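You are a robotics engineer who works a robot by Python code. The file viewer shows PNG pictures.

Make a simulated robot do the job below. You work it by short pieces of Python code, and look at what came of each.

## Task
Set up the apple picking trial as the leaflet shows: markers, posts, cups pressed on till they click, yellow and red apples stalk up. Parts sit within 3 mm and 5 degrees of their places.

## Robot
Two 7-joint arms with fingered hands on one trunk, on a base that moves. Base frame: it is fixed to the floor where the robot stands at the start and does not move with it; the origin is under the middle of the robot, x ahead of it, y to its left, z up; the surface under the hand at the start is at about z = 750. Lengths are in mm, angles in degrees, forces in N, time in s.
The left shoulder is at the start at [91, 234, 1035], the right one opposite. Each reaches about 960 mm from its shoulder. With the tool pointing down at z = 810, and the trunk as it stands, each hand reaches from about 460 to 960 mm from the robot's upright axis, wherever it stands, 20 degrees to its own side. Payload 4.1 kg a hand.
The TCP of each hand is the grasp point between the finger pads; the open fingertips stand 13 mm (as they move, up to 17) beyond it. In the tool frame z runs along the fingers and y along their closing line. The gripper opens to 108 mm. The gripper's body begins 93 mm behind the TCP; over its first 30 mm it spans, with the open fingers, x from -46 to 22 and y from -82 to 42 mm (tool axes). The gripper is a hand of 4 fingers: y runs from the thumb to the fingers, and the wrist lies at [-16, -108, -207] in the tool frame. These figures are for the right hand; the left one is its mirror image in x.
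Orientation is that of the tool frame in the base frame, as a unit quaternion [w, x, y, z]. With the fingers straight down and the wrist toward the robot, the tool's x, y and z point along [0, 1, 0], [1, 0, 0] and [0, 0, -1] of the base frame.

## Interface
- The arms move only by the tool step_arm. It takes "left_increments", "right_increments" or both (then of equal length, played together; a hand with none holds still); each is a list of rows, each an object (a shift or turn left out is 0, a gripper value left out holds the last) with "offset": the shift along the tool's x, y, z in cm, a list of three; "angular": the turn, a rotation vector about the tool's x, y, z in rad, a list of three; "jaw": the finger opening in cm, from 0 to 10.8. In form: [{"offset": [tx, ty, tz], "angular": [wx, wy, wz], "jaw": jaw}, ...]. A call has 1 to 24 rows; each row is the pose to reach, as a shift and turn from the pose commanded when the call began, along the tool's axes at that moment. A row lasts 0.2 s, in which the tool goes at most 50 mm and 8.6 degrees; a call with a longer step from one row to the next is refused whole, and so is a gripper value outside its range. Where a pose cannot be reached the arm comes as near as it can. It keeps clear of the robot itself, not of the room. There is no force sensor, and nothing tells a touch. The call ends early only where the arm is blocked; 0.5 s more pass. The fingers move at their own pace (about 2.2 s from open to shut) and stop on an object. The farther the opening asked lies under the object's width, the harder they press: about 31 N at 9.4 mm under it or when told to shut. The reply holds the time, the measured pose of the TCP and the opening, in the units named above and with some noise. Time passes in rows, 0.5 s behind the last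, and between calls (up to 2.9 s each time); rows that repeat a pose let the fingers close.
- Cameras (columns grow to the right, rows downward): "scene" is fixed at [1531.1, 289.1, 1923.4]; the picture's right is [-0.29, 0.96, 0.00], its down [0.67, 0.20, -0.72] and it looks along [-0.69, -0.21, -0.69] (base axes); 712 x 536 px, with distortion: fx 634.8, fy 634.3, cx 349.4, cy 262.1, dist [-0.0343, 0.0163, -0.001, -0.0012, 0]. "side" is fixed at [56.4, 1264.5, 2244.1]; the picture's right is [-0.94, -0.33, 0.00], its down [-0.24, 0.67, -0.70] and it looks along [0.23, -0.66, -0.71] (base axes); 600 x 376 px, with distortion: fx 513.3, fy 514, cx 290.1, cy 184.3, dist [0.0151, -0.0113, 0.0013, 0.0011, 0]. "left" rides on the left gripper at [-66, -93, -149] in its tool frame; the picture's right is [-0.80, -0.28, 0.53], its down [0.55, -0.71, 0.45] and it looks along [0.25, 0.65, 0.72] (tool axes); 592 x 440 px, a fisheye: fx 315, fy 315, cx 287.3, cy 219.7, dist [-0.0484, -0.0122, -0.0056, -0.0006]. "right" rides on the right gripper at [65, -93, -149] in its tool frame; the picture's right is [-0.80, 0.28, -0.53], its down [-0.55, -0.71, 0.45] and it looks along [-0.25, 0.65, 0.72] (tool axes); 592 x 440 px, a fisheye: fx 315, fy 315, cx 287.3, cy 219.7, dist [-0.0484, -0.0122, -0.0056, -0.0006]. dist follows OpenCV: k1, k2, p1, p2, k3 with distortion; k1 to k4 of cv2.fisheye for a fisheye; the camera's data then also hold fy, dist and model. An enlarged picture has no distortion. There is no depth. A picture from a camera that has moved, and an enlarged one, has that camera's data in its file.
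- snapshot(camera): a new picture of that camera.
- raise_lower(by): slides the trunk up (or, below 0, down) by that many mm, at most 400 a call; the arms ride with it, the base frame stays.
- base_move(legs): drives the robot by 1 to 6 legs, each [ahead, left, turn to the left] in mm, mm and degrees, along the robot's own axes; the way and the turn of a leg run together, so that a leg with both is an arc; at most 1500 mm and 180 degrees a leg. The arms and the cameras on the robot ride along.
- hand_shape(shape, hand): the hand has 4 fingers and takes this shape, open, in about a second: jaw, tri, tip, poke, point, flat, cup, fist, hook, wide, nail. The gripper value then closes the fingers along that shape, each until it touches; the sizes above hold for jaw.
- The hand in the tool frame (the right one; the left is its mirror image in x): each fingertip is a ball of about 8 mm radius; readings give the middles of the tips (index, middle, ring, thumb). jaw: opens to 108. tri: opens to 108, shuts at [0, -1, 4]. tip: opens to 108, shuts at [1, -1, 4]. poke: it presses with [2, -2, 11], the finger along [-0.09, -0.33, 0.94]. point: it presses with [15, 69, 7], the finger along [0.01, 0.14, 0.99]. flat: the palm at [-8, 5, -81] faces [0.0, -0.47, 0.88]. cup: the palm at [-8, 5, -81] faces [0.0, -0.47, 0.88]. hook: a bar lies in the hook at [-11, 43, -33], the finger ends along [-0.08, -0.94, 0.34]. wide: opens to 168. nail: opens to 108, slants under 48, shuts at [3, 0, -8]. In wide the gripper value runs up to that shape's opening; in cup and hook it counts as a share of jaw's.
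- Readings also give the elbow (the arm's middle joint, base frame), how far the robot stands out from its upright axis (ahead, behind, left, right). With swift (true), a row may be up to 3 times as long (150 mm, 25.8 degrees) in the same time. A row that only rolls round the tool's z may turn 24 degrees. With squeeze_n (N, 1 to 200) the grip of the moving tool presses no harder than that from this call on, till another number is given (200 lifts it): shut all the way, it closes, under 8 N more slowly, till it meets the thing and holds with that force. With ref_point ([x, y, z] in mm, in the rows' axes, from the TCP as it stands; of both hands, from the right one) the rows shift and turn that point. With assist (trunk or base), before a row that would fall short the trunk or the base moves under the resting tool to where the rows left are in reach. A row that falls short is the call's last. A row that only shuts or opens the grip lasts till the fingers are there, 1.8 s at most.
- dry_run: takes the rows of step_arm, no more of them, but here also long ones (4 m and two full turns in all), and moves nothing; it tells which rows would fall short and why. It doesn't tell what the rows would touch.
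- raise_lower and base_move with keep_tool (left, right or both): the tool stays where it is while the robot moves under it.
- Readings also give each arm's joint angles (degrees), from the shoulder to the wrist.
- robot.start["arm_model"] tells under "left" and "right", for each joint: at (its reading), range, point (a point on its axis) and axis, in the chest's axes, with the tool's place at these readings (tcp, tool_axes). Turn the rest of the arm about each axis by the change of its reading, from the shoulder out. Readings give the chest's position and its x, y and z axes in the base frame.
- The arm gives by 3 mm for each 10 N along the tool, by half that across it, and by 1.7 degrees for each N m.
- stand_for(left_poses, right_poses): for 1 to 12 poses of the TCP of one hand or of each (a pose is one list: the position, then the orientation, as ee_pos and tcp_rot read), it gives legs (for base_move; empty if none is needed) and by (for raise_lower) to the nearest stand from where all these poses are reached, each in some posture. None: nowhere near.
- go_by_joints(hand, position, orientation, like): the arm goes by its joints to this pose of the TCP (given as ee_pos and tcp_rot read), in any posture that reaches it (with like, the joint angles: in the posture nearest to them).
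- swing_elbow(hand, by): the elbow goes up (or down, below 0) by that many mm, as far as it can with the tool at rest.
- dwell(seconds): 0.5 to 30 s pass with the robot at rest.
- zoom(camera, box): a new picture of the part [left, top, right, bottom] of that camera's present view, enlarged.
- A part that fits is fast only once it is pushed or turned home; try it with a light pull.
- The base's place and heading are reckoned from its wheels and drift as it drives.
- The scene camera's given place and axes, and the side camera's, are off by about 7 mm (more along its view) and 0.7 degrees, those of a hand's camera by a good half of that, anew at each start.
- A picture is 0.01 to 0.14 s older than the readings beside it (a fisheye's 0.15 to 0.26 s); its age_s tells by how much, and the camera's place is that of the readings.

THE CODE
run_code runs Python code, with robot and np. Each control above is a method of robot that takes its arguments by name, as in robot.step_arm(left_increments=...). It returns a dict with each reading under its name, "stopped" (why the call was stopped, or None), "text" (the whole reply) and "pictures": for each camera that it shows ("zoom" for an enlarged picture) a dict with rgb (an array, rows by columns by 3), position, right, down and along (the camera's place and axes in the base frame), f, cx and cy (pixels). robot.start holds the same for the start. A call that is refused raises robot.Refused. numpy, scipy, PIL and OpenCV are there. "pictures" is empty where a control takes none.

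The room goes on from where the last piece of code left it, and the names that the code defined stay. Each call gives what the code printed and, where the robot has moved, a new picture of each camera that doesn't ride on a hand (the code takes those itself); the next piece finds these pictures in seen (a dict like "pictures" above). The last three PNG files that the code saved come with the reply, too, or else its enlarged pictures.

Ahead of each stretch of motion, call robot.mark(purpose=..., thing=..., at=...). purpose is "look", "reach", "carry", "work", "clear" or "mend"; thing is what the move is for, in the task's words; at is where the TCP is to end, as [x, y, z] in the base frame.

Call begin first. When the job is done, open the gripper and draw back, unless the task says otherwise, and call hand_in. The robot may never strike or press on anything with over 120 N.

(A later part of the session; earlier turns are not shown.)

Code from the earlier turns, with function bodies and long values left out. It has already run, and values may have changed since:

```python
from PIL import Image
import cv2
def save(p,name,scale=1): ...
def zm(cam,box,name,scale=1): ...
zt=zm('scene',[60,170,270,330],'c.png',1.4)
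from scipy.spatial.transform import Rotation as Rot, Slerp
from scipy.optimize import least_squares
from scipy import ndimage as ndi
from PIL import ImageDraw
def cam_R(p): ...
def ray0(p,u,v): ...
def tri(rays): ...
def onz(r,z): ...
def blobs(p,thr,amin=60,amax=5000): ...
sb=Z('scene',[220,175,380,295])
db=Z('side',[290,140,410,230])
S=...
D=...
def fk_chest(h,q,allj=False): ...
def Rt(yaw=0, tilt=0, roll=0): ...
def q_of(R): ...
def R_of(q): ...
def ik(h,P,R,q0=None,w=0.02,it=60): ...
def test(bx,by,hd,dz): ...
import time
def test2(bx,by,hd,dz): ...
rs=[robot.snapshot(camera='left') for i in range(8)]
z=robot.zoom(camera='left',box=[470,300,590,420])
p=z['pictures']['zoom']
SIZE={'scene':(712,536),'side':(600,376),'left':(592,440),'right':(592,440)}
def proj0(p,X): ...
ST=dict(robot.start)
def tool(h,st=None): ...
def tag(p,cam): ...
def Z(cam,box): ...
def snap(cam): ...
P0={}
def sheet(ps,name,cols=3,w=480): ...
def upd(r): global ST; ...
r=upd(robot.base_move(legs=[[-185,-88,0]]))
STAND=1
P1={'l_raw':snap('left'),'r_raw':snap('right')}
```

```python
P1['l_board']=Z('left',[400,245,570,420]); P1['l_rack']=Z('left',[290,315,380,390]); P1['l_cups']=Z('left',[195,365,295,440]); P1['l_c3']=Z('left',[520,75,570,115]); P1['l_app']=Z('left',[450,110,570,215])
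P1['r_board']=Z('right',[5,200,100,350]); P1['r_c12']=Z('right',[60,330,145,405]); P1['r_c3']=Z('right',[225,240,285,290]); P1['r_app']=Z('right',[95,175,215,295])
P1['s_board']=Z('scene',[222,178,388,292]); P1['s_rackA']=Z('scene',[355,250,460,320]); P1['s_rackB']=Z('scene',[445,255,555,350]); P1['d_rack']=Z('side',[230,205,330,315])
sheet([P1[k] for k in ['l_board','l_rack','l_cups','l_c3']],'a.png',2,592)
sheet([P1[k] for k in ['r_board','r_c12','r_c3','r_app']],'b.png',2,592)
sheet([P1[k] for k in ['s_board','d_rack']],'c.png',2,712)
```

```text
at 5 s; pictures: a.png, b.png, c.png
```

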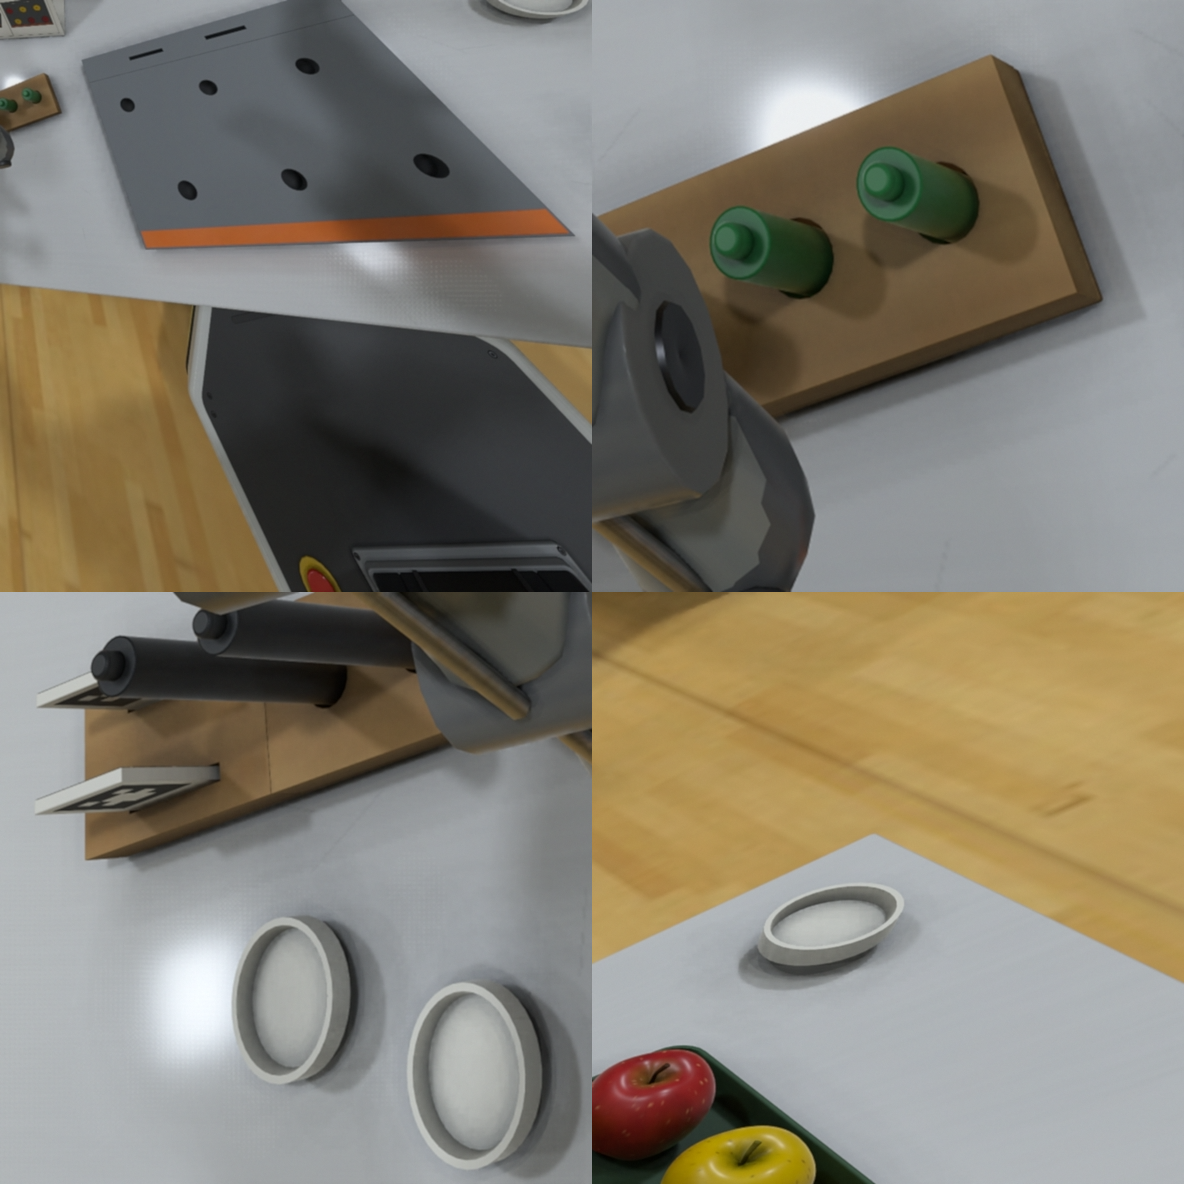

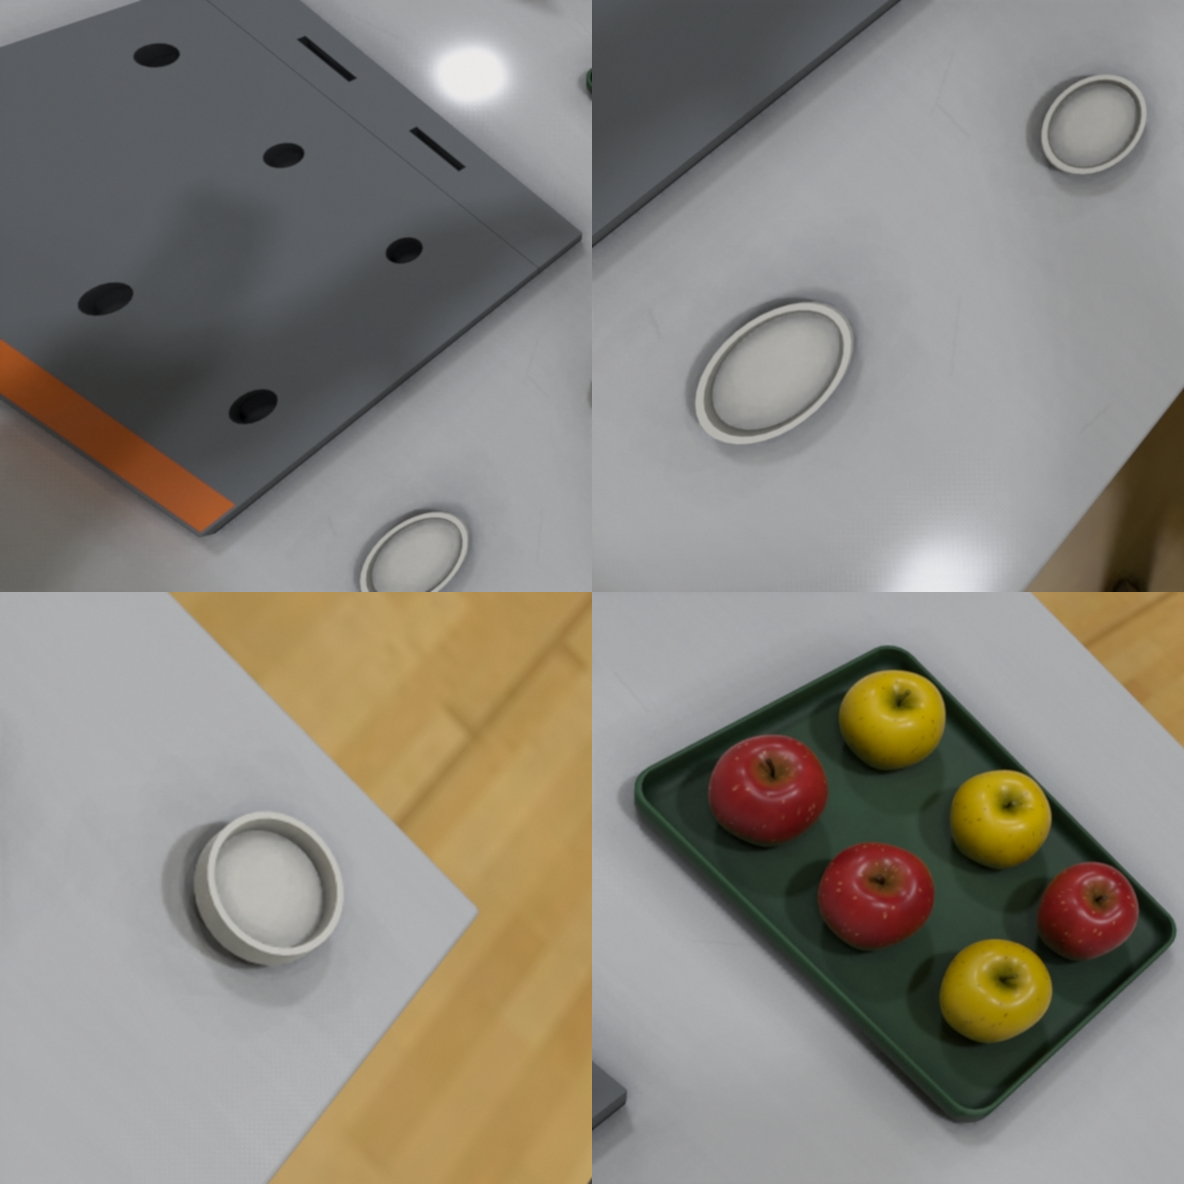

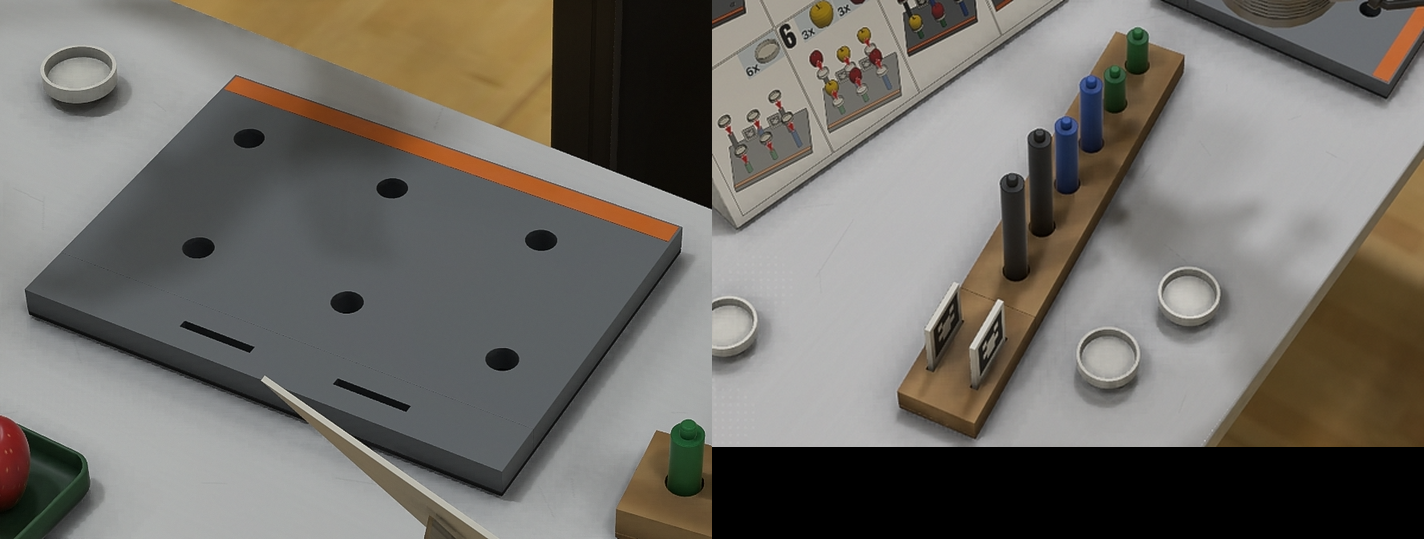

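```python
P0['s_c3']=P0['s_c3']
PAR={}; SIG={}; PRI={}
def addp(k,v,sig=None):
    PAR[k]=np.atleast_1d(np.array(v,float)).copy()
    if sig is not None: SIG[k]=np.broadcast_to(np.array(sig,float),PAR[k].shape).copy(); PRI[k]=PAR[k].copy()
for c in ['scene','side']: addp('C'+c,np.zeros(6),[8,8,8,.7,.7,.7])
for c in ['left','right']: addp('C'+c,np.zeros(6),[3,3,3,.4,.4,.4])
addp('B0',np.zeros(3),[3,3,.25])
def rv(d):
    v=np.radians(d); a=np.linalg.norm(v)
    if a<1e-12: return np.eye(3)
    k=v/a; K=np.array([[0,-k[2],k[1]],[k[2],0,-k[0]],[-k[1],k[0],0]]); return np.eye(3)+np.sin(a)*K+(1-np.cos(a))*K@K
def Rz(d): return rv([0,0,d])
def nkey(p): return 'N%s%.1f'%(p['cam'],p['t'])
def campose(p,par=None):
    par=par or PAR; R=cam_R(p); U,_,Vt=np.linalg.svd(R); R=U@Vt; o=np.array(p['position'],float); c=par['C'+p['cam']]
    if p['cam'] in('scene','side'): return o+c[:3], rv(c[3:])@R
    o=o+R@c[:3]; R=R@rv(c[3:])
    n=par.get(nkey(p))
    if n is not None:
        t=p['tool'][0]; Q=rv(n[3:]); o=t+Q@(o-t)+n[:3]; R=Q@R
    b=par.get('B%d'%p['stand'])
    if b is not None: Q=Rz(b[2]); o=Q@o+[b[0],b[1],0]; R=Q@R
    return o,R
def corrected(p,par=None):
    o,R=campose(p,par); q=dict(p); q.update(position=o,right=R[:,0],down=R[:,1],along=R[:,2]); return q
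def proj(p,X,par=None): return proj0(corrected(p,par),X)
def ray(p,u,v): return ray0(corrected(p),u,v)
def solve(keys,resf,loss='linear',verbose=False,nfev=40):
    keys=list(keys); sz=[len(PAR[k]) for k in keys]; x0=np.concatenate([PAR[k] for k in keys]); idx=np.r_[0,np.cumsum(sz)]
    def unp(x):
        par=dict(PAR)
        for i,k in enumerate(keys): par[k]=x[idx[i]:idx[i+1]]
        return par
    def f(x):
        par=unp(x); return np.concatenate([resf(par)]+[(par[k]-PRI[k])/SIG[k] for k in keys if k in SIG])
    s=least_squares(lambda d:f(x0+d),np.zeros_like(x0),loss=loss,max_nfev=nfev,diff_step=None,x_scale='jac')
    par=unp(x0+s.x)
    try: sd=np.sqrt(np.diag(np.linalg.inv(s.jac.T@s.jac)))
    except Exception: sd=np.full(len(x0),np.nan)
    SD={}
    for i,k in enumerate(keys):
        PAR[k]=par[k].copy(); SD[k]=sd[idx[i]:idx[i+1]]
        if verbose: print(k,PAR[k],'+-',SD[k])
    return s,SD
obs=[]
def O(p,**kw):
    for k,uv in kw.items(): obs.append((p,k,np.array(uv,float)))
O(P0['s_board'],**S); O(P0['d_board'],**D)
O(P0['l_board'],BL=(377,276),sL=(402,114)); O(P0['r_board'],BM=(57,113),BR=(196,203),sR=(251,75),c2=(444,307))
O(P1['l_board'],BL=(127,104),BM=(208,87),BR=(307,66),FL=(187,190),FM=(294,179),FR=(431,165),sL=(146,54),sR=(225,33))
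O(P1['r_board'],BL=(156,55),BM=(283,155),BR=(404,250),FM=(105,298),FR=(253,406),sL=(326,58),sR=(437,149))
O(P1['l_cups'],c5=(285,407),c4=(468,483)); O(P1['l_c3'],c3=(241,324),tc=(282,242)); O(P1['r_c12'],c1=(182,373),c2=(502,124)); O(P1['r_c3'],c3=(275,291),tc=(478,319))
O(P0['s_c12'],c1=(475,179),c2=(186,369)); O(P0['s_c6'],c6=(349,271)); O(P0['s_rackB'],c4=(212,90),c5=(376,193)); O(P0['d_rack'],c4=(473,157),c5=(358,243)); O(P0['d_c6'],c6=(306,184)); O(P0['d_c3'],c3=(240,97),tc=(209,47)); O(P0['d_c12'],c2=(236,132))
zt=tag(zt,'scene'); O(zt,c3=(131/1.4,520/1.4))
names=sorted({k for p,k,uv in obs})
for n in names: addp('p'+n,tri([ray(p,*uv) for p,k,uv in obs if k==n])[0])
def resP(par):
    r=[(proj(p,par['p'+k],par)[0]-uv)/1.0 for p,k,uv in obs]
    zb=[par['p'+k][2] for k in S]; zc=[par['pc%d'%i][2] for i in range(1,7)]
    return np.concatenate(r+[(zb-np.mean(zb))/0.1,(zc-np.mean(zc))/0.1])
s,SD=solve(['Cscene','Cside','Cleft','Cright','B0']+['p'+n for n in names],resP,verbose=True)
print(np.round(resP(PAR)[:2*len(obs)].reshape(-1,2).T,1))
```

```text
Cscene [-2.98 -2.8  -0.36  0.69  0.27 -0.74] +- [4.85 5.33 3.74 0.11 0.11 0.18]
Cside [ 2.99  2.96 -0.9  -0.31  0.42 -0.22] +- [5.61 4.97 4.48 0.09 0.13 0.17]
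Cleft [ 0.5   0.44  0.8  -0.27 -0.14 -0.  ] +- [2.16 2.19 2.1  0.17 0.18 0.13]
Cright [ 0.71 -0.47 -0.95 -0.08 -0.64 -0.31] +- [2.31 2.47 2.14 0.19 0.14 0.16]
B0 [-1.59 -1.49  0.09] +- [0.92 1.03 0.1 ]
pBL [366.47 -60.21 775.85] +- [2.58 2.3  2.84]
pBM [ 344.39 -168.48  775.85] +- [2.58 2.25 2.84]
pBR [ 323.08 -276.32  775.85] +- [2.61 2.28 2.84]
pFL [252.37 -68.48 775.85] +- [2.6  2.29 2.84]
pFM [ 231.06 -176.27  775.85] +- [2.61 2.28 2.84]
pFR [ 209.68 -284.2   775.85] +- [2.67 2.33 2.84]
pc1 [ 168.01 -424.68  773.08] +- [2.8  2.46 2.86]
pc2 [ 305.37 -480.52  773.1 ] +- [2.79 2.51 2.86]
pc3 [ 634.   -645.07  773.1 ] +- [3.26 2.9  2.86]
pc4 [315.81 291.4  773.08] +- [2.8  2.56 2.86]
pc5 [360.15 370.28 773.1 ] +- [2.91 2.7  2.86]
pc6 [668.01 447.91 773.1 ] +- [3.21 3.01 2.86]
psL [ 419.07 -127.32  775.86] +- [2.57 2.29 2.84]
psR [ 397.63 -235.    775.84] +- [2.59 2.27 2.84]
ptc [ 684.69 -727.34  749.4 ] +- [3.59 3.2  3.09]
[[ 0.2  0.2  0.4  0.1  0.2  0.5 -0.2 -0.7 -0.4 -0.3 -0.1 -0.2  0.1 -0.5  0.   0.1  0.4 -0.9  0.2  0.1 -0.1  1.1  0.1  0.3  0.5  0.5  0.1  0.7 -0.3 -0.1  0.2
  -0.3 -0.5 -0.  -0.2  0.4 -0.4 -0.  -0.1 -0.3  0.  -0.2 -0.   0.1  0.  -0.2  0.2 -0.1  0.4 -0.5  0.4 -0.3  0.1  0.5 -0.   0.2 -0.4]
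 [ 0.6  0.4  0.2  0.1 -0.2  0.3 -0.1 -0.3 -0.1 -0.3 -0.3 -0.1 -0.1 -0.2 -0.3 -0.4 -0.   1.  -0.7 -0.1  0.3  0.9  0.4  0.1 -0.7 -0.1 -0.1 -0.2 -0.  -0.9 -0.3
   0.4  0.   0.4 -0.1  0.8 -0.4 -0.  -0.3  0.1  0.1 -0.4 -0.4  0.  -0.  -0.5  0.3  0.1 -0.4 -0.2 -0.4  0.6  0.3  0.2 -0.2  0.5 -0.1]]
at 5 s; pictures: none, as the robot has not moved
```

```python
GRID=dict(FR=(0,-110),FM=(0,0),FL=(0,110),BR=(110,-80),BM=(110,30),BL=(110,140),sR=(175,-25),sL=(175,85))
addp('board',[231.06,-176.27,775.85,-11.2]); addp('rh',[10.5]); addp('slot',[26,3.5,0,0]); addp('cupd',[25,22,773.1])
for i in range(1,7): addp('c%d'%i,PAR['pc%d'%i][:2])
def bpt(uv,par=None,dz=0):
    b=(par or PAR)['board']; uv=np.atleast_2d(np.array(uv,float)); return (np.c_[uv,np.full(len(uv),dz)])@Rz(b[3]).T+b[:3]
def hole(k,par=None): return bpt(GRID[k],par)[0]
def circ(c,r,R=None,n=36,a0=0,a1=360):
    a=np.radians(np.linspace(a0,a1,n,endpoint=(a1-a0<360))); e=np.c_[np.cos(a),np.sin(a),0*a]
    if R is not None: e=e@R.T
    return c+r*e, e
def seg(a,b,out,n=10,m=0.12):
    t=np.linspace(m,1-m,n)[:,None]; a=np.array(a,float); b=np.array(b,float); return a+(b-a)*t, np.tile(np.array(out,float),(n,1)), np.tile((b-a)/np.linalg.norm(b-a),(n,1))
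# an element is f(par,o)->(points, outward dirs, tangents); pol=+1: outside brighter, -1: inside brighter, 0: any colour edge
def E_circ(cf,rf,Rf=None,n=36,a0=0,a1=360):
    def f(par,o):
        R=Rf(par) if Rf else np.eye(3); X,e=circ(cf(par),rf(par),R,n,a0,a1); return X,e,np.cross(R[:,2],e)
    return f
def E_hole(k): return E_circ(lambda par:hole(k,par),lambda par:par['rh'][0])
def E_slot(k):
    def f(par,o):
        a,b,du,dv=par['slot']; u,v=GRID[k]; u+=du; v+=dv; C=bpt([(u-b,v-a),(u-b,v+a),(u+b,v+a),(u+b,v-a)],par); Q=Rz(par['board'][3])
        L=[seg(C[0],C[1],-Q[:,0]),seg(C[2],C[3],Q[:,0]),seg(C[1],C[2],Q[:,1],3,.3),seg(C[3],C[0],-Q[:,1],3,.3)]
        return tuple(np.vstack([l[i] for l in L]) for i in range(3))
    return f
def E_cup(i,j): return E_circ(lambda par:np.r_[par['c%d'%i],par['cupd'][2]],lambda par:par['cupd'][j])
def find_edges(p,el,pol=0,rng=4,gmin=3,mask=None,sig=0.8):
    q=corrected(p); X,e,t=el(PAR,q['position']); uv=proj0(q,X); T=proj0(q,X+0.05*t)-uv; T/=np.linalg.norm(T,axis=1)[:,None]
    N=np.c_[T[:,1],-T[:,0]]; N*=np.sign(((proj0(q,X+0.05*e)-uv)*N).sum(1))[:,None]
    img=p['rgb'].astype(float); Hh,W=img.shape[:2]; s=np.arange(-rng-3,rng+3.01,0.25)
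    keep=[];UV=[]
    for i in range(len(X)):
        if mask is not None and not mask(X[i],uv[i],i): continue
        P=uv[i]+s[:,None]*N[i]
        if P.min()<2 or P[:,0].max()>W-3 or P[:,1].max()>Hh-3: continue
        pr=np.mean([[ndi.map_coordinates(img[:,:,c],[P[:,1]+k*T[i,1],P[:,0]+k*T[i,0]],order=1) for c in range(3)] for k in(-1.5,-0.5,0.5,1.5)],0)
        g=ndi.gaussian_filter1d(pr,sig*4,axis=1,order=1,mode='nearest')*4
        G=np.sqrt((g**2).mean(0)) if pol==0 else pol*g.mean(0)
        ok=np.abs(s)<=rng; j=np.argmax(np.where(ok,G,-1e9))
        if G[j]<gmin or abs(s[j])>=rng-0.01: continue
        den=G[j-1]-2*G[j]+G[j+1]; d=0.5*(G[j-1]-G[j+1])/den if den<0 else 0
        keep.append(i); UV.append(uv[i]+(s[j]+0.25*d)*N[i])
    return dict(p=p,el=el,idx=np.array(keep,int),uv=np.array(UV).reshape(-1,2),N=N[keep],w=1.0)
def resE(EO,par,sig=0.6):
    cache={}; out=[np.zeros(0)]
    for m in EO:
        if not len(m['idx']): continue
        k=id(m['p'])
        if k not in cache: cache[k]=corrected(m['p'],par)
        q=cache[k]; X=m['el'](par,q['position'])[0][m['idx']]
        out.append(((proj0(q,X)-m['uv'])*m['N']).sum(1)/sig*m['w'])
    return np.concatenate(out)
def overlay(p,EO=(),els=(),scale=2,pts=()):
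    im=Image.fromarray(p['rgb']).resize((p['rgb'].shape[1]*scale,p['rgb'].shape[0]*scale),Image.BICUBIC); d=ImageDraw.Draw(im); q=corrected(p)
    def dot(u,c,r=1): u=(np.array(u)+.5)*scale-.5; d.ellipse([u[0]-r,u[1]-r,u[0]+r,u[1]+r],fill=c)
    for el in list(els)+[m['el'] for m in EO if m['p'] is p]:
        for u in proj0(q,el(PAR,q['position'])[0]):
            if np.abs(u).max()<5000: dot(u,(255,0,255))
    for m in EO:
        if m['p'] is p:
            for u in m['uv']: dot(u,(0,255,0))
    for X in pts: dot(proj0(q,X)[0],(0,255,255),2)
    return np.array(im)
CAL=[]
for p,k,uv in obs:
    if k in GRID: CAL.append((p,E_slot(k) if k[0]=='s' else E_hole(k),1))
    elif k[0]=='c': i=int(k[1]); CAL+= [(p,E_cup(i,0),-1),(p,E_cup(i,1),1)]
for k in GRID: CAL.append((P1['s_board'],E_slot(k) if k[0]=='s' else E_hole(k),1))
for p in [P0['l_board'],P0['r_board'],P1['l_board'],P1['r_board']]: addp(nkey(p),np.zeros(6),[.4,.4,.4,.07,.07,.07])
CK=['Cscene','Cside','Cleft','Cright','B0','board','rh','slot','cupd']+['c%d'%i for i in range(1,7)]
def NK(): return [k for k in PAR if k[0]=='N']
t=time.time()
for rng in (3,2):
    EO=[find_edges(p,el,pol,rng) for p,el,pol in CAL]
    s,SD=solve(CK+NK(),lambda par:resE(EO,par,1.0),loss='soft_l1',verbose=rng==2,nfev=8)
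r=resE(EO,PAR,1); print(len(r),r.std(),time.time()-t)
sheet([overlay(p,EO) for p in [P1['r_board'],P1['l_cups']]],'a.png',2,900)
```

```text
Cscene [-3.83 -3.5  -0.04  0.71  0.22 -0.76] +- [2.82 4.63 2.35 0.03 0.02 0.19]
Cside [ 1.24  2.35 -2.74 -0.32  0.36 -0.2 ] +- [5.12 2.38 2.43 0.02 0.03 0.19]
Cleft [-0.08  0.21  1.76 -0.36 -0.   -0.06] +- [2.28 2.11 2.43 0.13 0.12 0.15]
Cright [ 0.01 -2.39 -1.73 -0.18 -0.54 -0.44] +- [2.13 2.53 2.53 0.13 0.11 0.16]
B0 [-1.71 -1.88  0.02] +- [0.79 1.04 0.08]
board [ 230.91 -176.45  775.09  -11.27] +- [2.42 2.18 2.29 0.19]
rh [10.2] +- [0.02]
slot [25.4   2.8  -0.01  0.07] +- [0.1  0.05 0.08 0.11]
cupd [ 25.95  23.37 773.17] +- [0.02 0.02 2.29]
c1 [ 168.48 -425.01] +- [2.64 2.22]
c2 [ 305.9  -480.85] +- [2.71 2.18]
c3 [ 635.03 -645.53] +- [3.01 2.44]
c4 [316.3  291.03] +- [2.72 2.17]
c5 [360.46 370.17] +- [2.85 2.19]
c6 [668.15 447.61] +- [3.01 2.49]
Nleft0.0 [-0.22  0.12  0.12  0.01  0.03  0.01] +- [0.46 0.4  0.39 0.07 0.08 0.06]
Nright0.0 [ 0.17 -0.16  0.31 -0.04 -0.   -0.05] +- [0.43 0.42 0.47 0.07 0.07 0.08]
Nleft5.3 [ 0.36 -0.06 -0.15 -0.04  0.02 -0.  ] +- [0.56 0.39 0.41 0.08 0.07 0.06]
Nright5.3 [-0.08  0.46 -0.24 -0.03  0.02  0.02] +- [0.39 0.62 0.43 0.07 0.07 0.07]
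2711 0.16214085950563176 27.14314103126526
at 5 s; pictures: a.png
```

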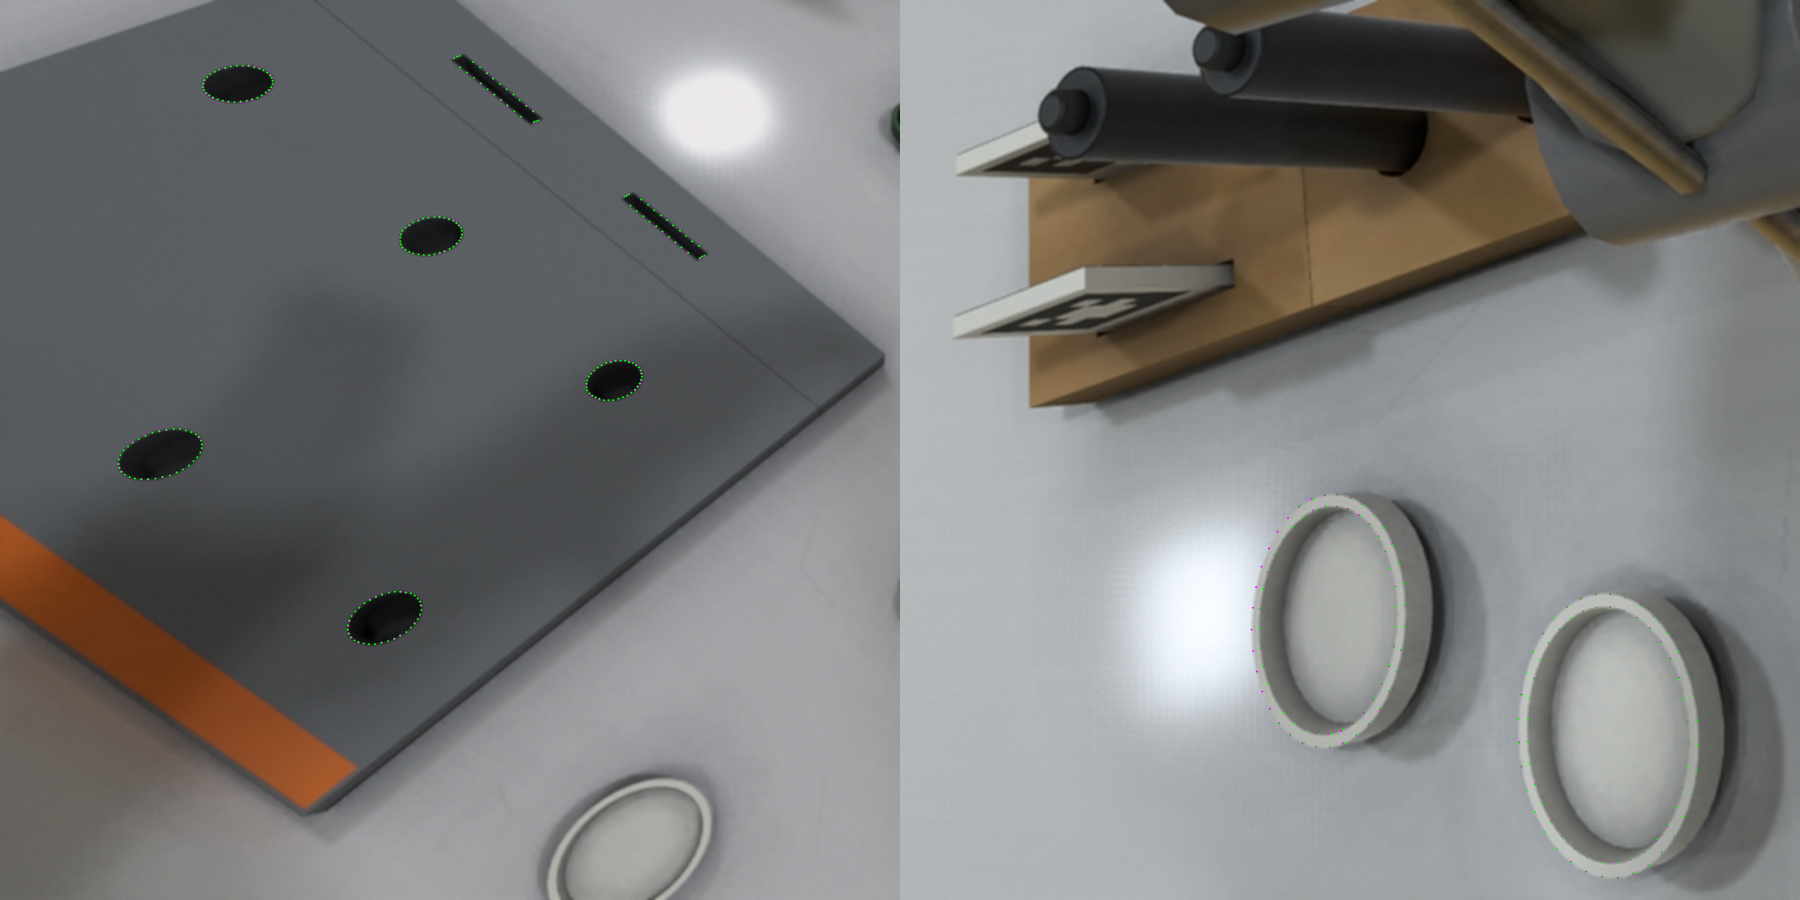

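```python
k=600/712
dd={'g1':(1137,33),'g2':(1115,71),'b1':(1091,80),'b2':(1066,122),'k1':(1039,133),'k2':(1012,178)}
ss={'g1':('A',186,175),'g2':('A',316,211),'b1':('A',461,169),'b2':('A',598,207),'k1':('B',163,82),'k2':('B',285,114)}
for n in dd:
    X,e=tri([ray(P1['d_rack'],(dd[n][0]-712)*k,dd[n][1]*k),ray(P1['s_rack'+ss[n][0]],*ss[n][1:])]); print(n,X,np.round(e,2)); addp('top'+n,X)
for n,a,b in [('far R',(403,315),(141,144)),('far L',(525,343),(97,208)),('near R',(422,248),(204,168)),('near L',(542,279),(163,235))]:
    print(n,tri([ray(P1['s_rackB'],*a),ray(P0['d_rack'],*b)]))
print('corner top L far',tri([ray(P1['s_rackB'],562,481),ray(P0['d_rack'],57,297)]))
print('corner bot L far',tri([ray(P1['s_rackB'],552,517),ray(P0['d_rack'],59,318)]))
print('corner top L near',tri([ray(P1['s_rackB'],589,364),ray(P0['d_rack'],167,339)]))
def raw_for(cam):
    if cam in('scene','side'):
        p=dict(robot.start['pictures'][cam]); p['cam']=cam; return p
    key=(cam,ST['clock'])
    if key not in RAW: RAW[key]=snap(cam)
    return RAW[key]
RAW={}
def Zat(cam,X,half=30):
    p=raw_for(cam); X=np.atleast_2d(X); q=corrected(p)
    P=np.vstack([X+half*np.array(d) for d in [q['right'],-q['right'],q['down'],-q['down']]]); uv=proj0(q,P); W,Hh=SIZE[cam]
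    b=[max(0,uv[:,0].min()),max(0,uv[:,1].min()),min(W,uv[:,0].max()),min(Hh,uv[:,1].max())]
    return Z(cam,b)
mk=np.array([463,410,805.])
P1['s_mk']=Zat('scene',mk,70); P1['d_mk']=Zat('side',mk,70); P1['l_mk']=Zat('left',mk,50)
sheet([P1['s_mk'],P1['d_mk']],'a.png',2,800); save(P1['l_mk'],'b.png')
print([P1[k]['f'] for k in ['s_mk','d_mk','l_mk']])
```

```text
g1 [436.56  72.76 822.62] [0.98 0.98]
g2 [440.59 121.95 822.46] [0.8 0.8]
b1 [445.71 171.99 863.45] [0.36 0.36]
b2 [450.11 221.69 862.83] [0.71 0.71]
k1 [455.45 271.01 903.33] [0.28 0.28]
k2 [459.59 321.06 903.32] [0.34 0.34]
far R (array([485.3 , 384.25, 830.07]), [0.059968048621952645, 0.059968048621678684])
far L (array([490.72, 433.49, 834.05]), [0.75589298703951, 0.7558929870395643])
near R (array([445.79, 387.89, 830.68]), [0.10470912902870401, 0.10470912902858986])
near L (array([450.62, 437.15, 832.16]), [0.04479263398379068, 0.044792633983903145])
corner top L far (array([507.15, 461.48, 775.86]), [0.23734852308532334, 0.2373485230852383])
corner bot L far (array([507.67, 461.89, 753.55]), [0.22517936593227922, 0.22517936593221624])
corner top L near (array([439.07, 467.11, 776.65]), [0.7746921505125204, 0.7746921505124876])
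[5757.1, 4515.3, 2208.4]
at 5 s; pictures: a.png, b.png
```

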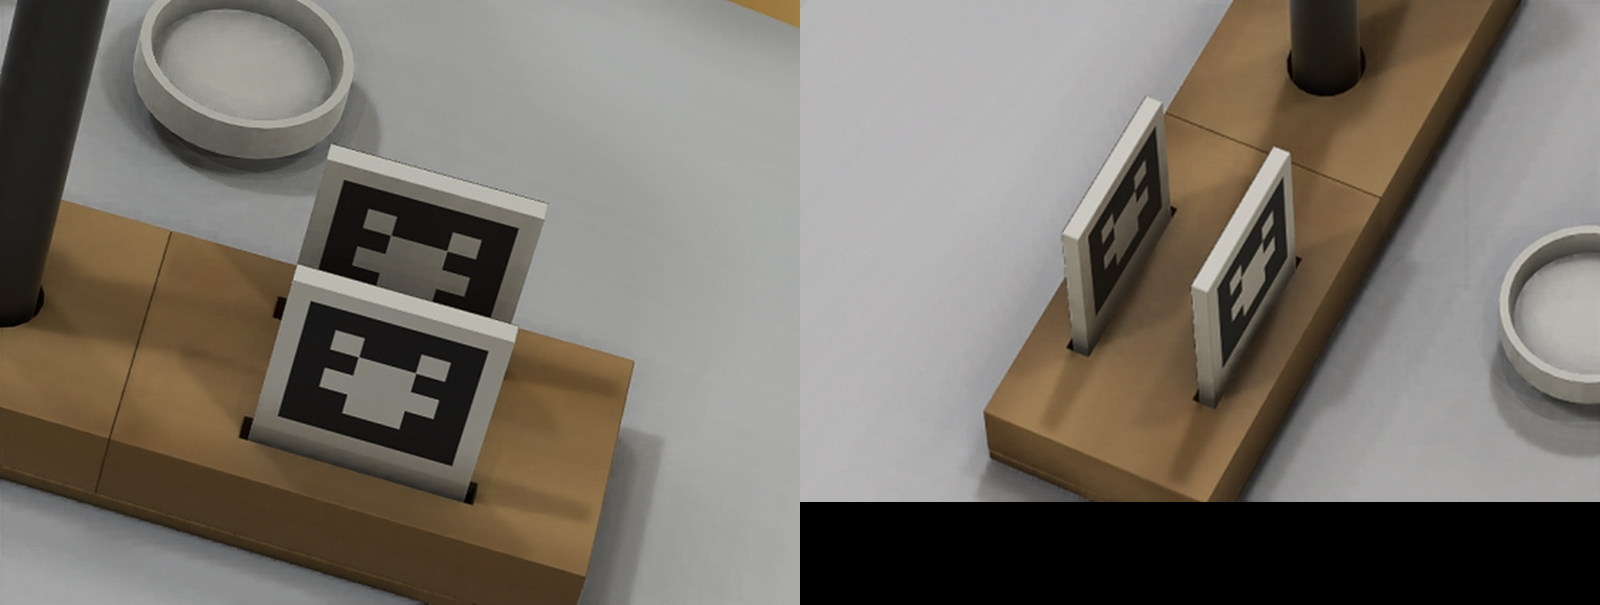

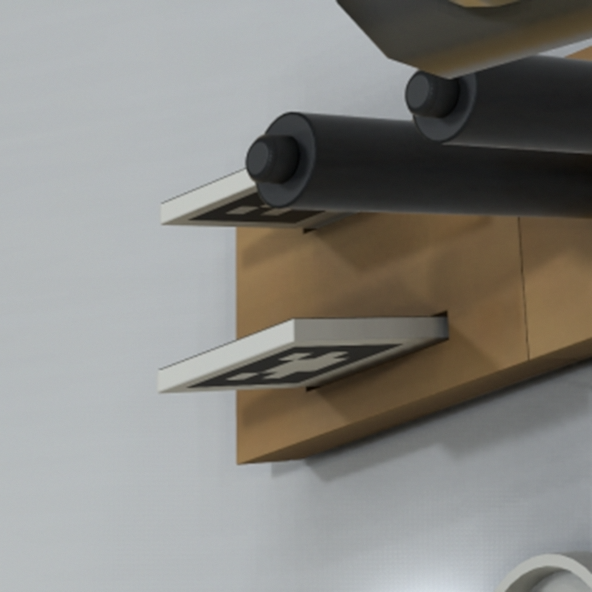

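```python
def pose(k,par=None):
    v=(par or PAR)[k]; return v[:3],rv([v[3],v[4],0])@Rz(v[5] if len(v)>5 else 0)
addp('mkd',[25,2.5,20,5,76])  # half width, half thickness, half square, top margin, height
def stack(L): return tuple(np.vstack([l[i] for l in L]) for i in range(3))
def E_mk(k,what):
    def f(par,o):
        c,R=pose(k,par); a,t,s,m,Hm=par['mkd']; ol=R.T@(o-c); sg=np.sign(ol[0]); x=sg*t; sy=np.sign(ol[1]); g=s/3
        Y=np.array([0,1,0]); Zz=np.array([0,0,1]); Xx=np.array([1,0,0]); P=lambda y,z:(x,y,-m-z)
        if what=='pat':   # outward = toward the white
            L=[seg(P(-s,0),P(s,0),Zz),seg(P(-s,2*s),P(s,2*s),-Zz),seg(P(-s,0),P(-s,2*s),-Y),seg(P(s,0),P(s,2*s),Y)]
            for e in(1,-1):
                L+=[seg(P(e*2*g,g),P(e*2*g,2*g),-e*Y,2,.35),seg(P(e*2*g,3*g),P(e*2*g,4*g),-e*Y,2,.35),seg(P(e*g,g),P(e*2*g,g),-Zz,2,.35),seg(P(e*g,4*g),P(e*g,5*g),-e*Y,2,.35),seg(P(e*g,2*g),P(e*g,3*g),-e*Y,2,.35),seg(P(e*g,4*g),P(e*2*g,4*g),Zz,2,.35)]
            L+=[seg(P(-g,2*g),P(g,2*g),-Zz,3,.25),seg(P(-g,5*g),P(g,5*g),Zz,3,.25)]
        elif what=='top':
            L=[seg((t,-a,0),(t,a,0),Xx),seg((-t,-a,0),(-t,a,0),-Xx),seg((-t,a,0),(t,a,0),Y,2,.35),seg((-t,-a,0),(t,-a,0),-Y,2,.35)]
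        else:
            z0,z1=(0,-52) if what=='side' else (-50,-Hm)
            L=[seg((x,a,z0),(x,a,z1),Y),seg((x,-a,z0),(x,-a,z1),-Y)]
            if abs(ol[1])>a+15: L.append(seg((-x,sy*a,z0),(-x,sy*a,z1),sy*Y))
            else: L.append(seg((x,0,1000),(x,0,1001),Y))
            if what=='low': L.append(seg((x,-a,-Hm),(x,a,-Hm),-Zz))
        X,e,T=stack(L); return X@R.T+c,e@R.T,T@R.T
    return f
addp('mN',[448.2,412.5,831,0,0,-5.5]); addp('mF',[488,408.7,831,0,0,-5.5])
def fit(keys,items,rngs=(6,3,2),verbose=True,sig=0.6,gmin=3):
    for rng in rngs:
        EO=[find_edges(it[0],it[1],it[2],rng,gmin=gmin,mask=it[3] if len(it)>3 else None) for it in items]
        s,SD=solve(keys,lambda par:resE(EO,par,sig),loss='cauchy',verbose=verbose and rng==rngs[-1],nfev=25)
    r=resE(EO,PAR,1)
    if verbose: print('n',len(r),'median |res| px',np.median(np.abs(r)).round(2))
    return EO
hi=lambda X,uv,i: X[2]>812
items=[(P1['s_mk'],E_mk('mF','pat'),1),(P1['d_mk'],E_mk('mF','pat'),1),(P1['s_mk'],E_mk('mN','pat'),1,hi),(P1['d_mk'],E_mk('mN','pat'),1),(P1['l_mk'],E_mk('mN','pat'),1)]
EO=fit(['mN','mF'],items,(7,4,2))
items+=[(P1[p],E_mk(m,'top'),0) for p,m in [('s_mk','mF'),('s_mk','mN'),('d_mk','mF'),('d_mk','mN'),('l_mk','mN')]]+[(P1[p],E_mk(m,'side'),0) for p,m in [('s_mk','mF'),('d_mk','mF'),('d_mk','mN'),('l_mk','mN')]]
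SIG['mkd']=np.array([1,1,1,1,.01]); PRI['mkd']=PAR['mkd'].copy()
EO=fit(['mN','mF','mkd'],items,(3,2))
sheet([overlay(P1[p],EO) for p in ['s_mk','d_mk']],'a.png',2,950)
addp('pd',[10,4.5,9])  # radius, pin radius, pin height
LEN=dict(g=60,b=100,k=140)
for n in dd: addp(n,np.r_[PAR['top'+n]-[0,0,8],0,0]); SIG[n]=np.array([50,50,50,2,2.]); PRI[n]=PAR[n].copy()
def E_sil(k,z0,z1,rf=lambda par:par['pd'][0],n=14):
    def f(par,o):
        c,R=pose(k,par); r=rf(par); ol=R.T@(o-c); d=np.hypot(ol[0],ol[1]); a=np.arctan2(ol[1],ol[0]); b=np.arccos(min(r/d,0.999)); L=[]
        for s in(1,-1):
            e=np.array([np.cos(a+s*b),np.sin(a+s*b),0]); L.append(seg(r*e+[0,0,z0],r*e+[0,0,z1],e,n,0))
        X,e,T=stack(L); return X@R.T+c,e@R.T,T@R.T
    return f
def E_ring(k,zf,rf,a0=0,a1=360,n=36):   # angles counted from the side that faces the camera
    def f(par,o):
        c,R=pose(k,par); ol=R.T@(o-c); a=np.degrees(np.arctan2(ol[1],ol[0])); X,e=circ(c+R[:,2]*zf(par),rf(par),R,n,a+a0,a+a1); return X,e,np.cross(R[:,2],e)
    return f
items=[]
for n in dd:
    for p in [P1['s_rack'+ss[n][0]],P1['d_rack']]+([P1['l_rack'],P0['l_rack']] if n[0]=='g' else [])+([P1['l_cups']] if n=='k2' else []):
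        items+=[(p,E_sil(n,-3,-(LEN[n[0]]-26)),0),(p,E_ring(n,lambda par:0,lambda par:par['pd'][0],-130,130),0)]
EO=fit(list(dd)+['pd'],items,(4,3,2))
sheet([overlay(P1[p],EO) for p in ['s_rackA','l_rack']],'b.png',2,950)
```

```text
mN [448.19 412.36 830.79  -0.21   0.    -5.34] +- [0.03 0.11 0.06 0.26 0.08 0.07]
mF [488.   408.68 830.76  -0.     0.02  -5.29] +- [0.05 0.09 0.05 0.18 0.1  0.14]
n 307 median |res| px 0.19
mN [448.26 412.33 830.98  -0.03   0.07  -5.33] +- [0.03 0.05 0.05 0.12 0.06 0.06]
mF [488.06 408.63 830.99   0.06   0.06  -5.45] +- [0.04 0.05 0.06 0.1  0.08 0.1 ]
mkd [25.02  2.54 20.02  5.13 76.  ] +- [0.03 0.02 0.03 0.06 0.01]
n 527 median |res| px 0.22
g1 [437.02  72.06 816.01   0.07   0.51] +- [nan nan nan nan nan]
g2 [441.64 121.85 816.02   0.31   0.43] +- [nan nan nan nan nan]
b1 [446.55 171.81 856.39  -0.18   1.08] +- [nan nan nan nan nan]
b2 [451.29 221.56 856.47  -0.09   0.31] +- [nan nan nan nan nan]
k1 [455.74 271.19 896.51   0.     0.17] +- [nan nan nan nan nan]
k2 [459.98 320.97 896.16  -0.05  -0.22] +- [nan nan nan nan nan]
pd [   9.88  -27.77 1611.95] +- [nan nan nan]
n 995 median |res| px 0.35
at 5 s; pictures: a.png, b.png
```

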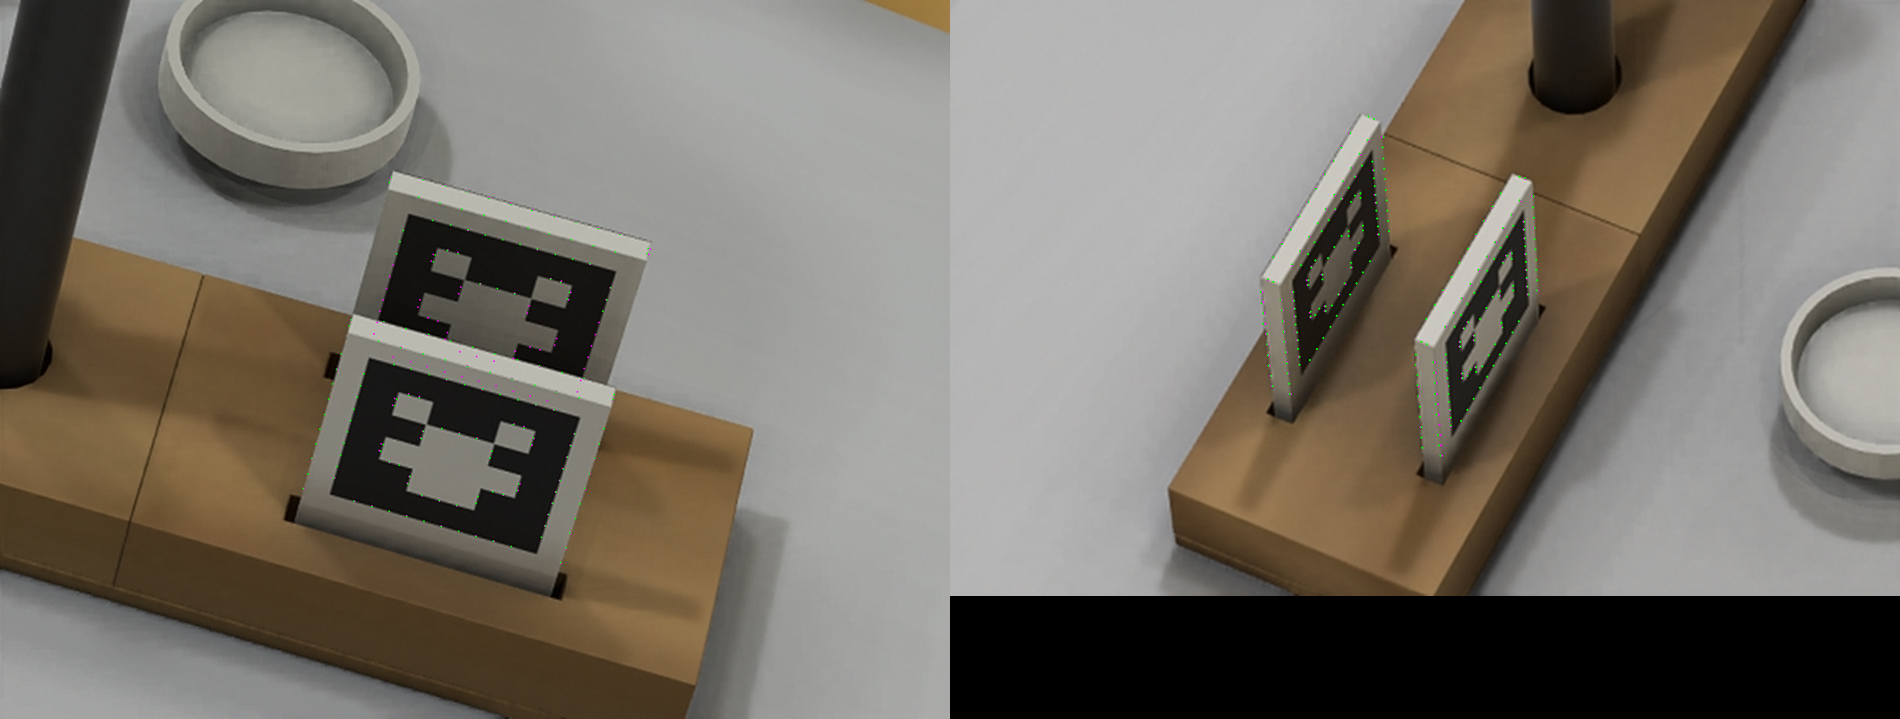

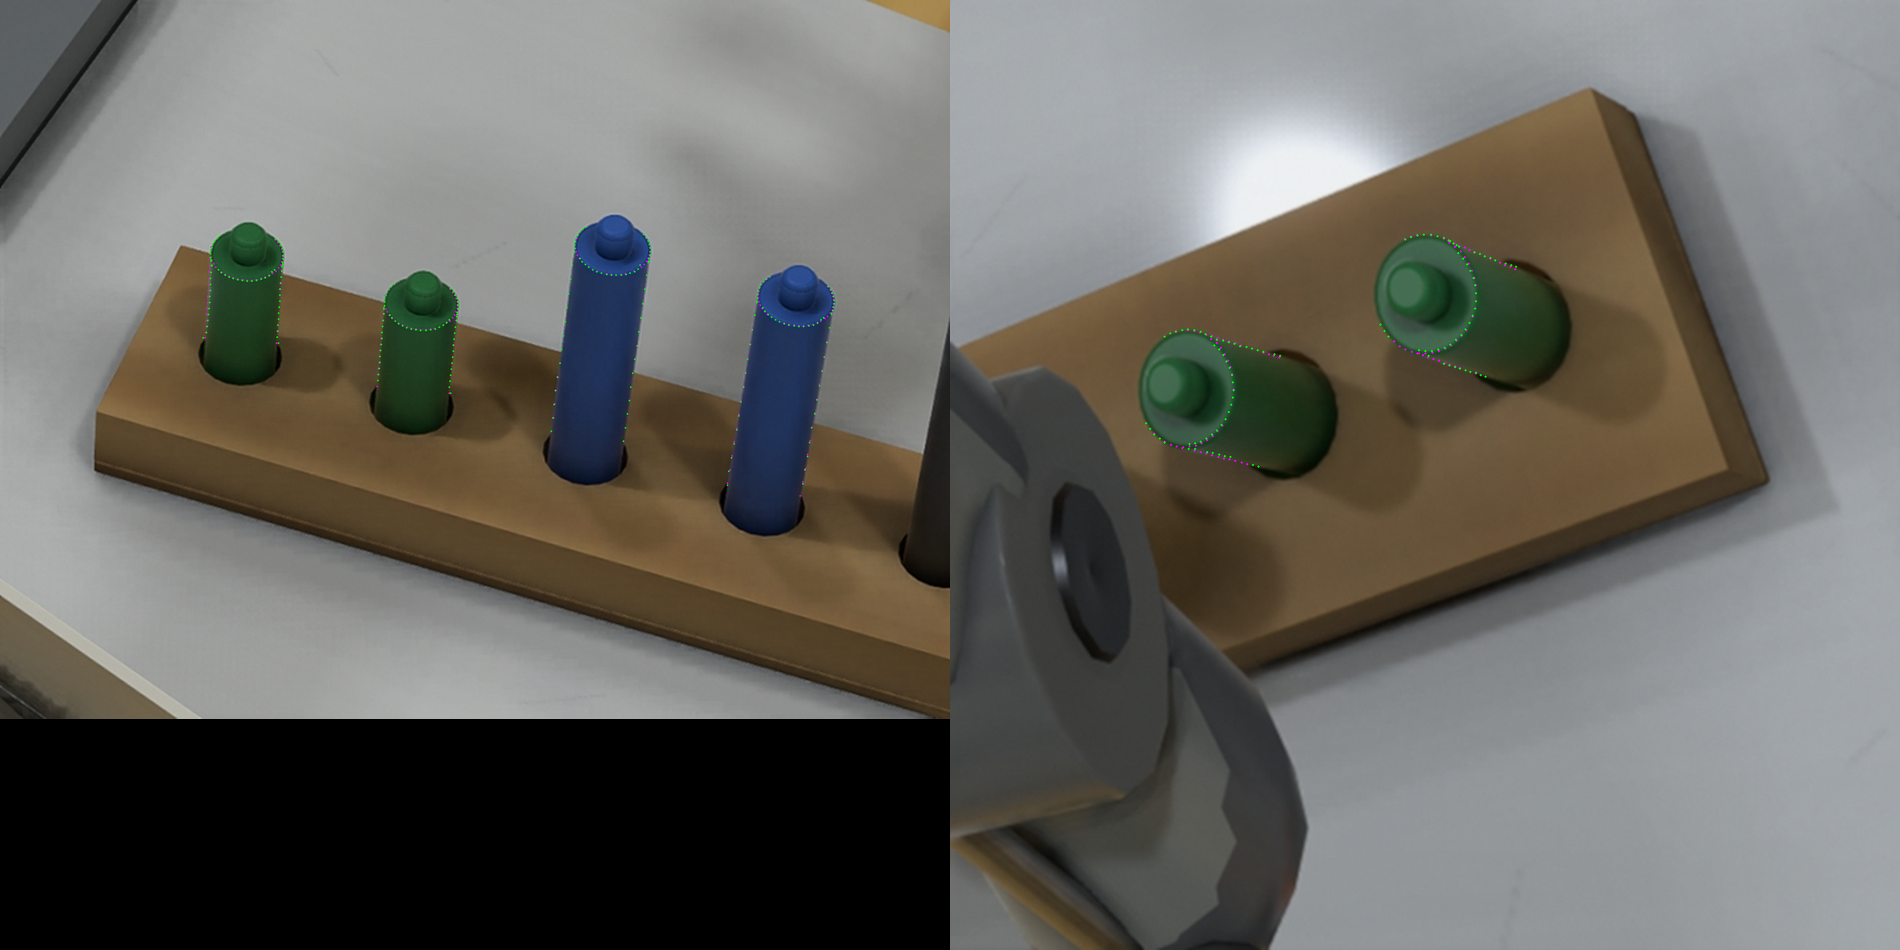

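```python
PAR['pd']=np.array([10,5,7.5])
CMD={h:tool(h) for h in('left','right')}; JAW={'left':10.8,'right':10.8}
def plan(P0_,R0_,wps,acc=16,rad=40):
    # wps: dicts P,R(optional),v (mm per row on the way to it), r (corner radius at it), jaw
    Ps=[np.array(P0_,float)]+[np.array(w['P'],float) for w in wps]; Rs=[R0_]
    for w in wps: Rs.append(w.get('R',Rs[-1]))
    n=len(wps); L=np.array([max(np.linalg.norm(Ps[i+1]-Ps[i]),np.degrees(Rot.from_matrix(Rs[i].T@Rs[i+1]).magnitude())*6.0,1e-3) for i in range(n)]); Sx=np.r_[0,np.cumsum(L)]
    s=np.linspace(0,Sx[-1],max(60,int(Sx[-1]*2))); rvs=np.array([Rot.from_matrix(R@R0_.T).as_rotvec() for R in Rs]); K=np.c_[np.array(Ps),rvs]
    Y=np.stack([np.interp(s,Sx,K[:,j]) for j in range(6)],1)
    for i in range(1,n):
        r=min(wps[i-1].get('r',rad),L[i-1]*0.5,L[i]*0.5)
        if r<=0: continue
        m=np.abs(s-Sx[i])<r; t=((s[m]-Sx[i]+r)/(2*r))[:,None]; A=K[i]+(K[i-1]-K[i])*r/L[i-1]; B=K[i]+(K[i+1]-K[i])*r/L[i]
        Y[m]=(1-t)**2*A+2*t*(1-t)*K[i]+t**2*B
    si=np.clip(np.searchsorted(Sx,s,side='right')-1,0,n-1); v=np.array([wps[i].get('v',46) for i in si],float); ds=s[1]-s[0]
    v[0]=min(v[0],acc/3); v[-1]=min(v[-1],acc/4)
    for i in range(1,len(s)): v[i]=min(v[i],np.sqrt(v[i-1]**2+2*acc*ds))
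    for i in range(len(s)-2,-1,-1): v[i]=min(v[i],np.sqrt(v[i+1]**2+2*acc*ds))
    T=np.r_[0,np.cumsum(ds/(0.5*(v[1:]+v[:-1])))]; N=max(1,int(np.ceil(T[-1]-0.05))); out=[]
    for k in range(1,N+1):
        sk=np.interp(T[-1]*k/N,T,s); y=np.array([np.interp(sk,s,Y[:,j]) for j in range(6)]); i=min(n-1,max(0,int(np.searchsorted(Sx,sk-1e-6))-1))
        out.append((y[:3],Rot.from_rotvec(y[3:]).as_matrix()@R0_,wps[i].get('jaw')))
    return out
def rows_of(h,seq):
    P,R=CMD[h]; rows=[]
    for X,Q,j in seq:
        d={'offset':[float(a) for a in R.T@(X-P)/10],'angular':[float(a) for a in Rot.from_matrix(R.T@Q).as_rotvec()]}
        if j is not None: d['jaw']=float(j)
        rows.append(d)
    return rows
def err(h):
    P,R=tool(h); return P-CMD[h][0],np.degrees(Rot.from_matrix(R@CMD[h][1].T).as_rotvec())
LOG=[]
def play(seqs,dry=False,**kw):
    n=max(len(s) for s in seqs.values()); seqs={h:list(s)+[s[-1]]*(n-len(s)) for h,s in seqs.items()}
    if dry:
        st=int(np.ceil(n/24)); idx=list(range(n-1,-1,-st))[::-1]
        r=robot.dry_run(**{h+'_increments':rows_of(h,[s[i] for i in idx]) for h,s in seqs.items()}); print(n,'rows;',r['text']); return r
    for a in range(0,n,24):
        r=upd(robot.step_arm(**{h+'_increments':rows_of(h,s[a:a+24]) for h,s in seqs.items()},**kw))
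        for h,s in seqs.items():
            X,Q,j=s[a:a+24][-1]; CMD[h]=(X.copy(),Q.copy()); e=err(h); LOG.append((h,X.copy(),Q.copy(),dict(r)))
            print(f"t={r['clock']} {h} n={n} at",np.array(r[h+'_ee_pos']),'err',e[0],e[1],'grip',r[h+'_grip_width'])
        extra=[l for l in r['text'].split('\n') if l.split(':')[0] not in robot.start]
        if extra: print(extra)
        if r.get('stopped') or max(np.linalg.norm(err(h)[0]) for h in seqs)>12: print(r['text']); raise RuntimeError('fell short')
    return r
def W(P,R=None,**k):
    d=dict(P=np.array(P,float),**k)
    if R is not None: d['R']=R
    return d
def go(h,wps,dry=False,tail=(),**kw):
    seq=plan(*CMD[h],wps); seq+=[(seq[-1][0],seq[-1][1],j) for j in tail]
    return play({h:seq},dry,**kw)
def mark(p,t,at): robot.mark(purpose=p,thing=t,at=[float(round(a,1)) for a in at])
Rm=Rt(-5.35); G=PAR['mF'][:3]
wps=[W(G+[-15,-40,150],Rm,jaw=1.9,r=80),W(G+[0,0,45],jaw=1.9)]
r=go('left',wps,dry=True)
```

```text
15 rows; every row is in reach
left fingertips at the last pose, as now bent (base frame): [[548.0, 395.0, 871.0], [550.0, 414.0, 871.0], [552.0, 432.0, 875.0], [428.0, 422.0, 873.0]]
at 5 s; pictures: scene, side
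```

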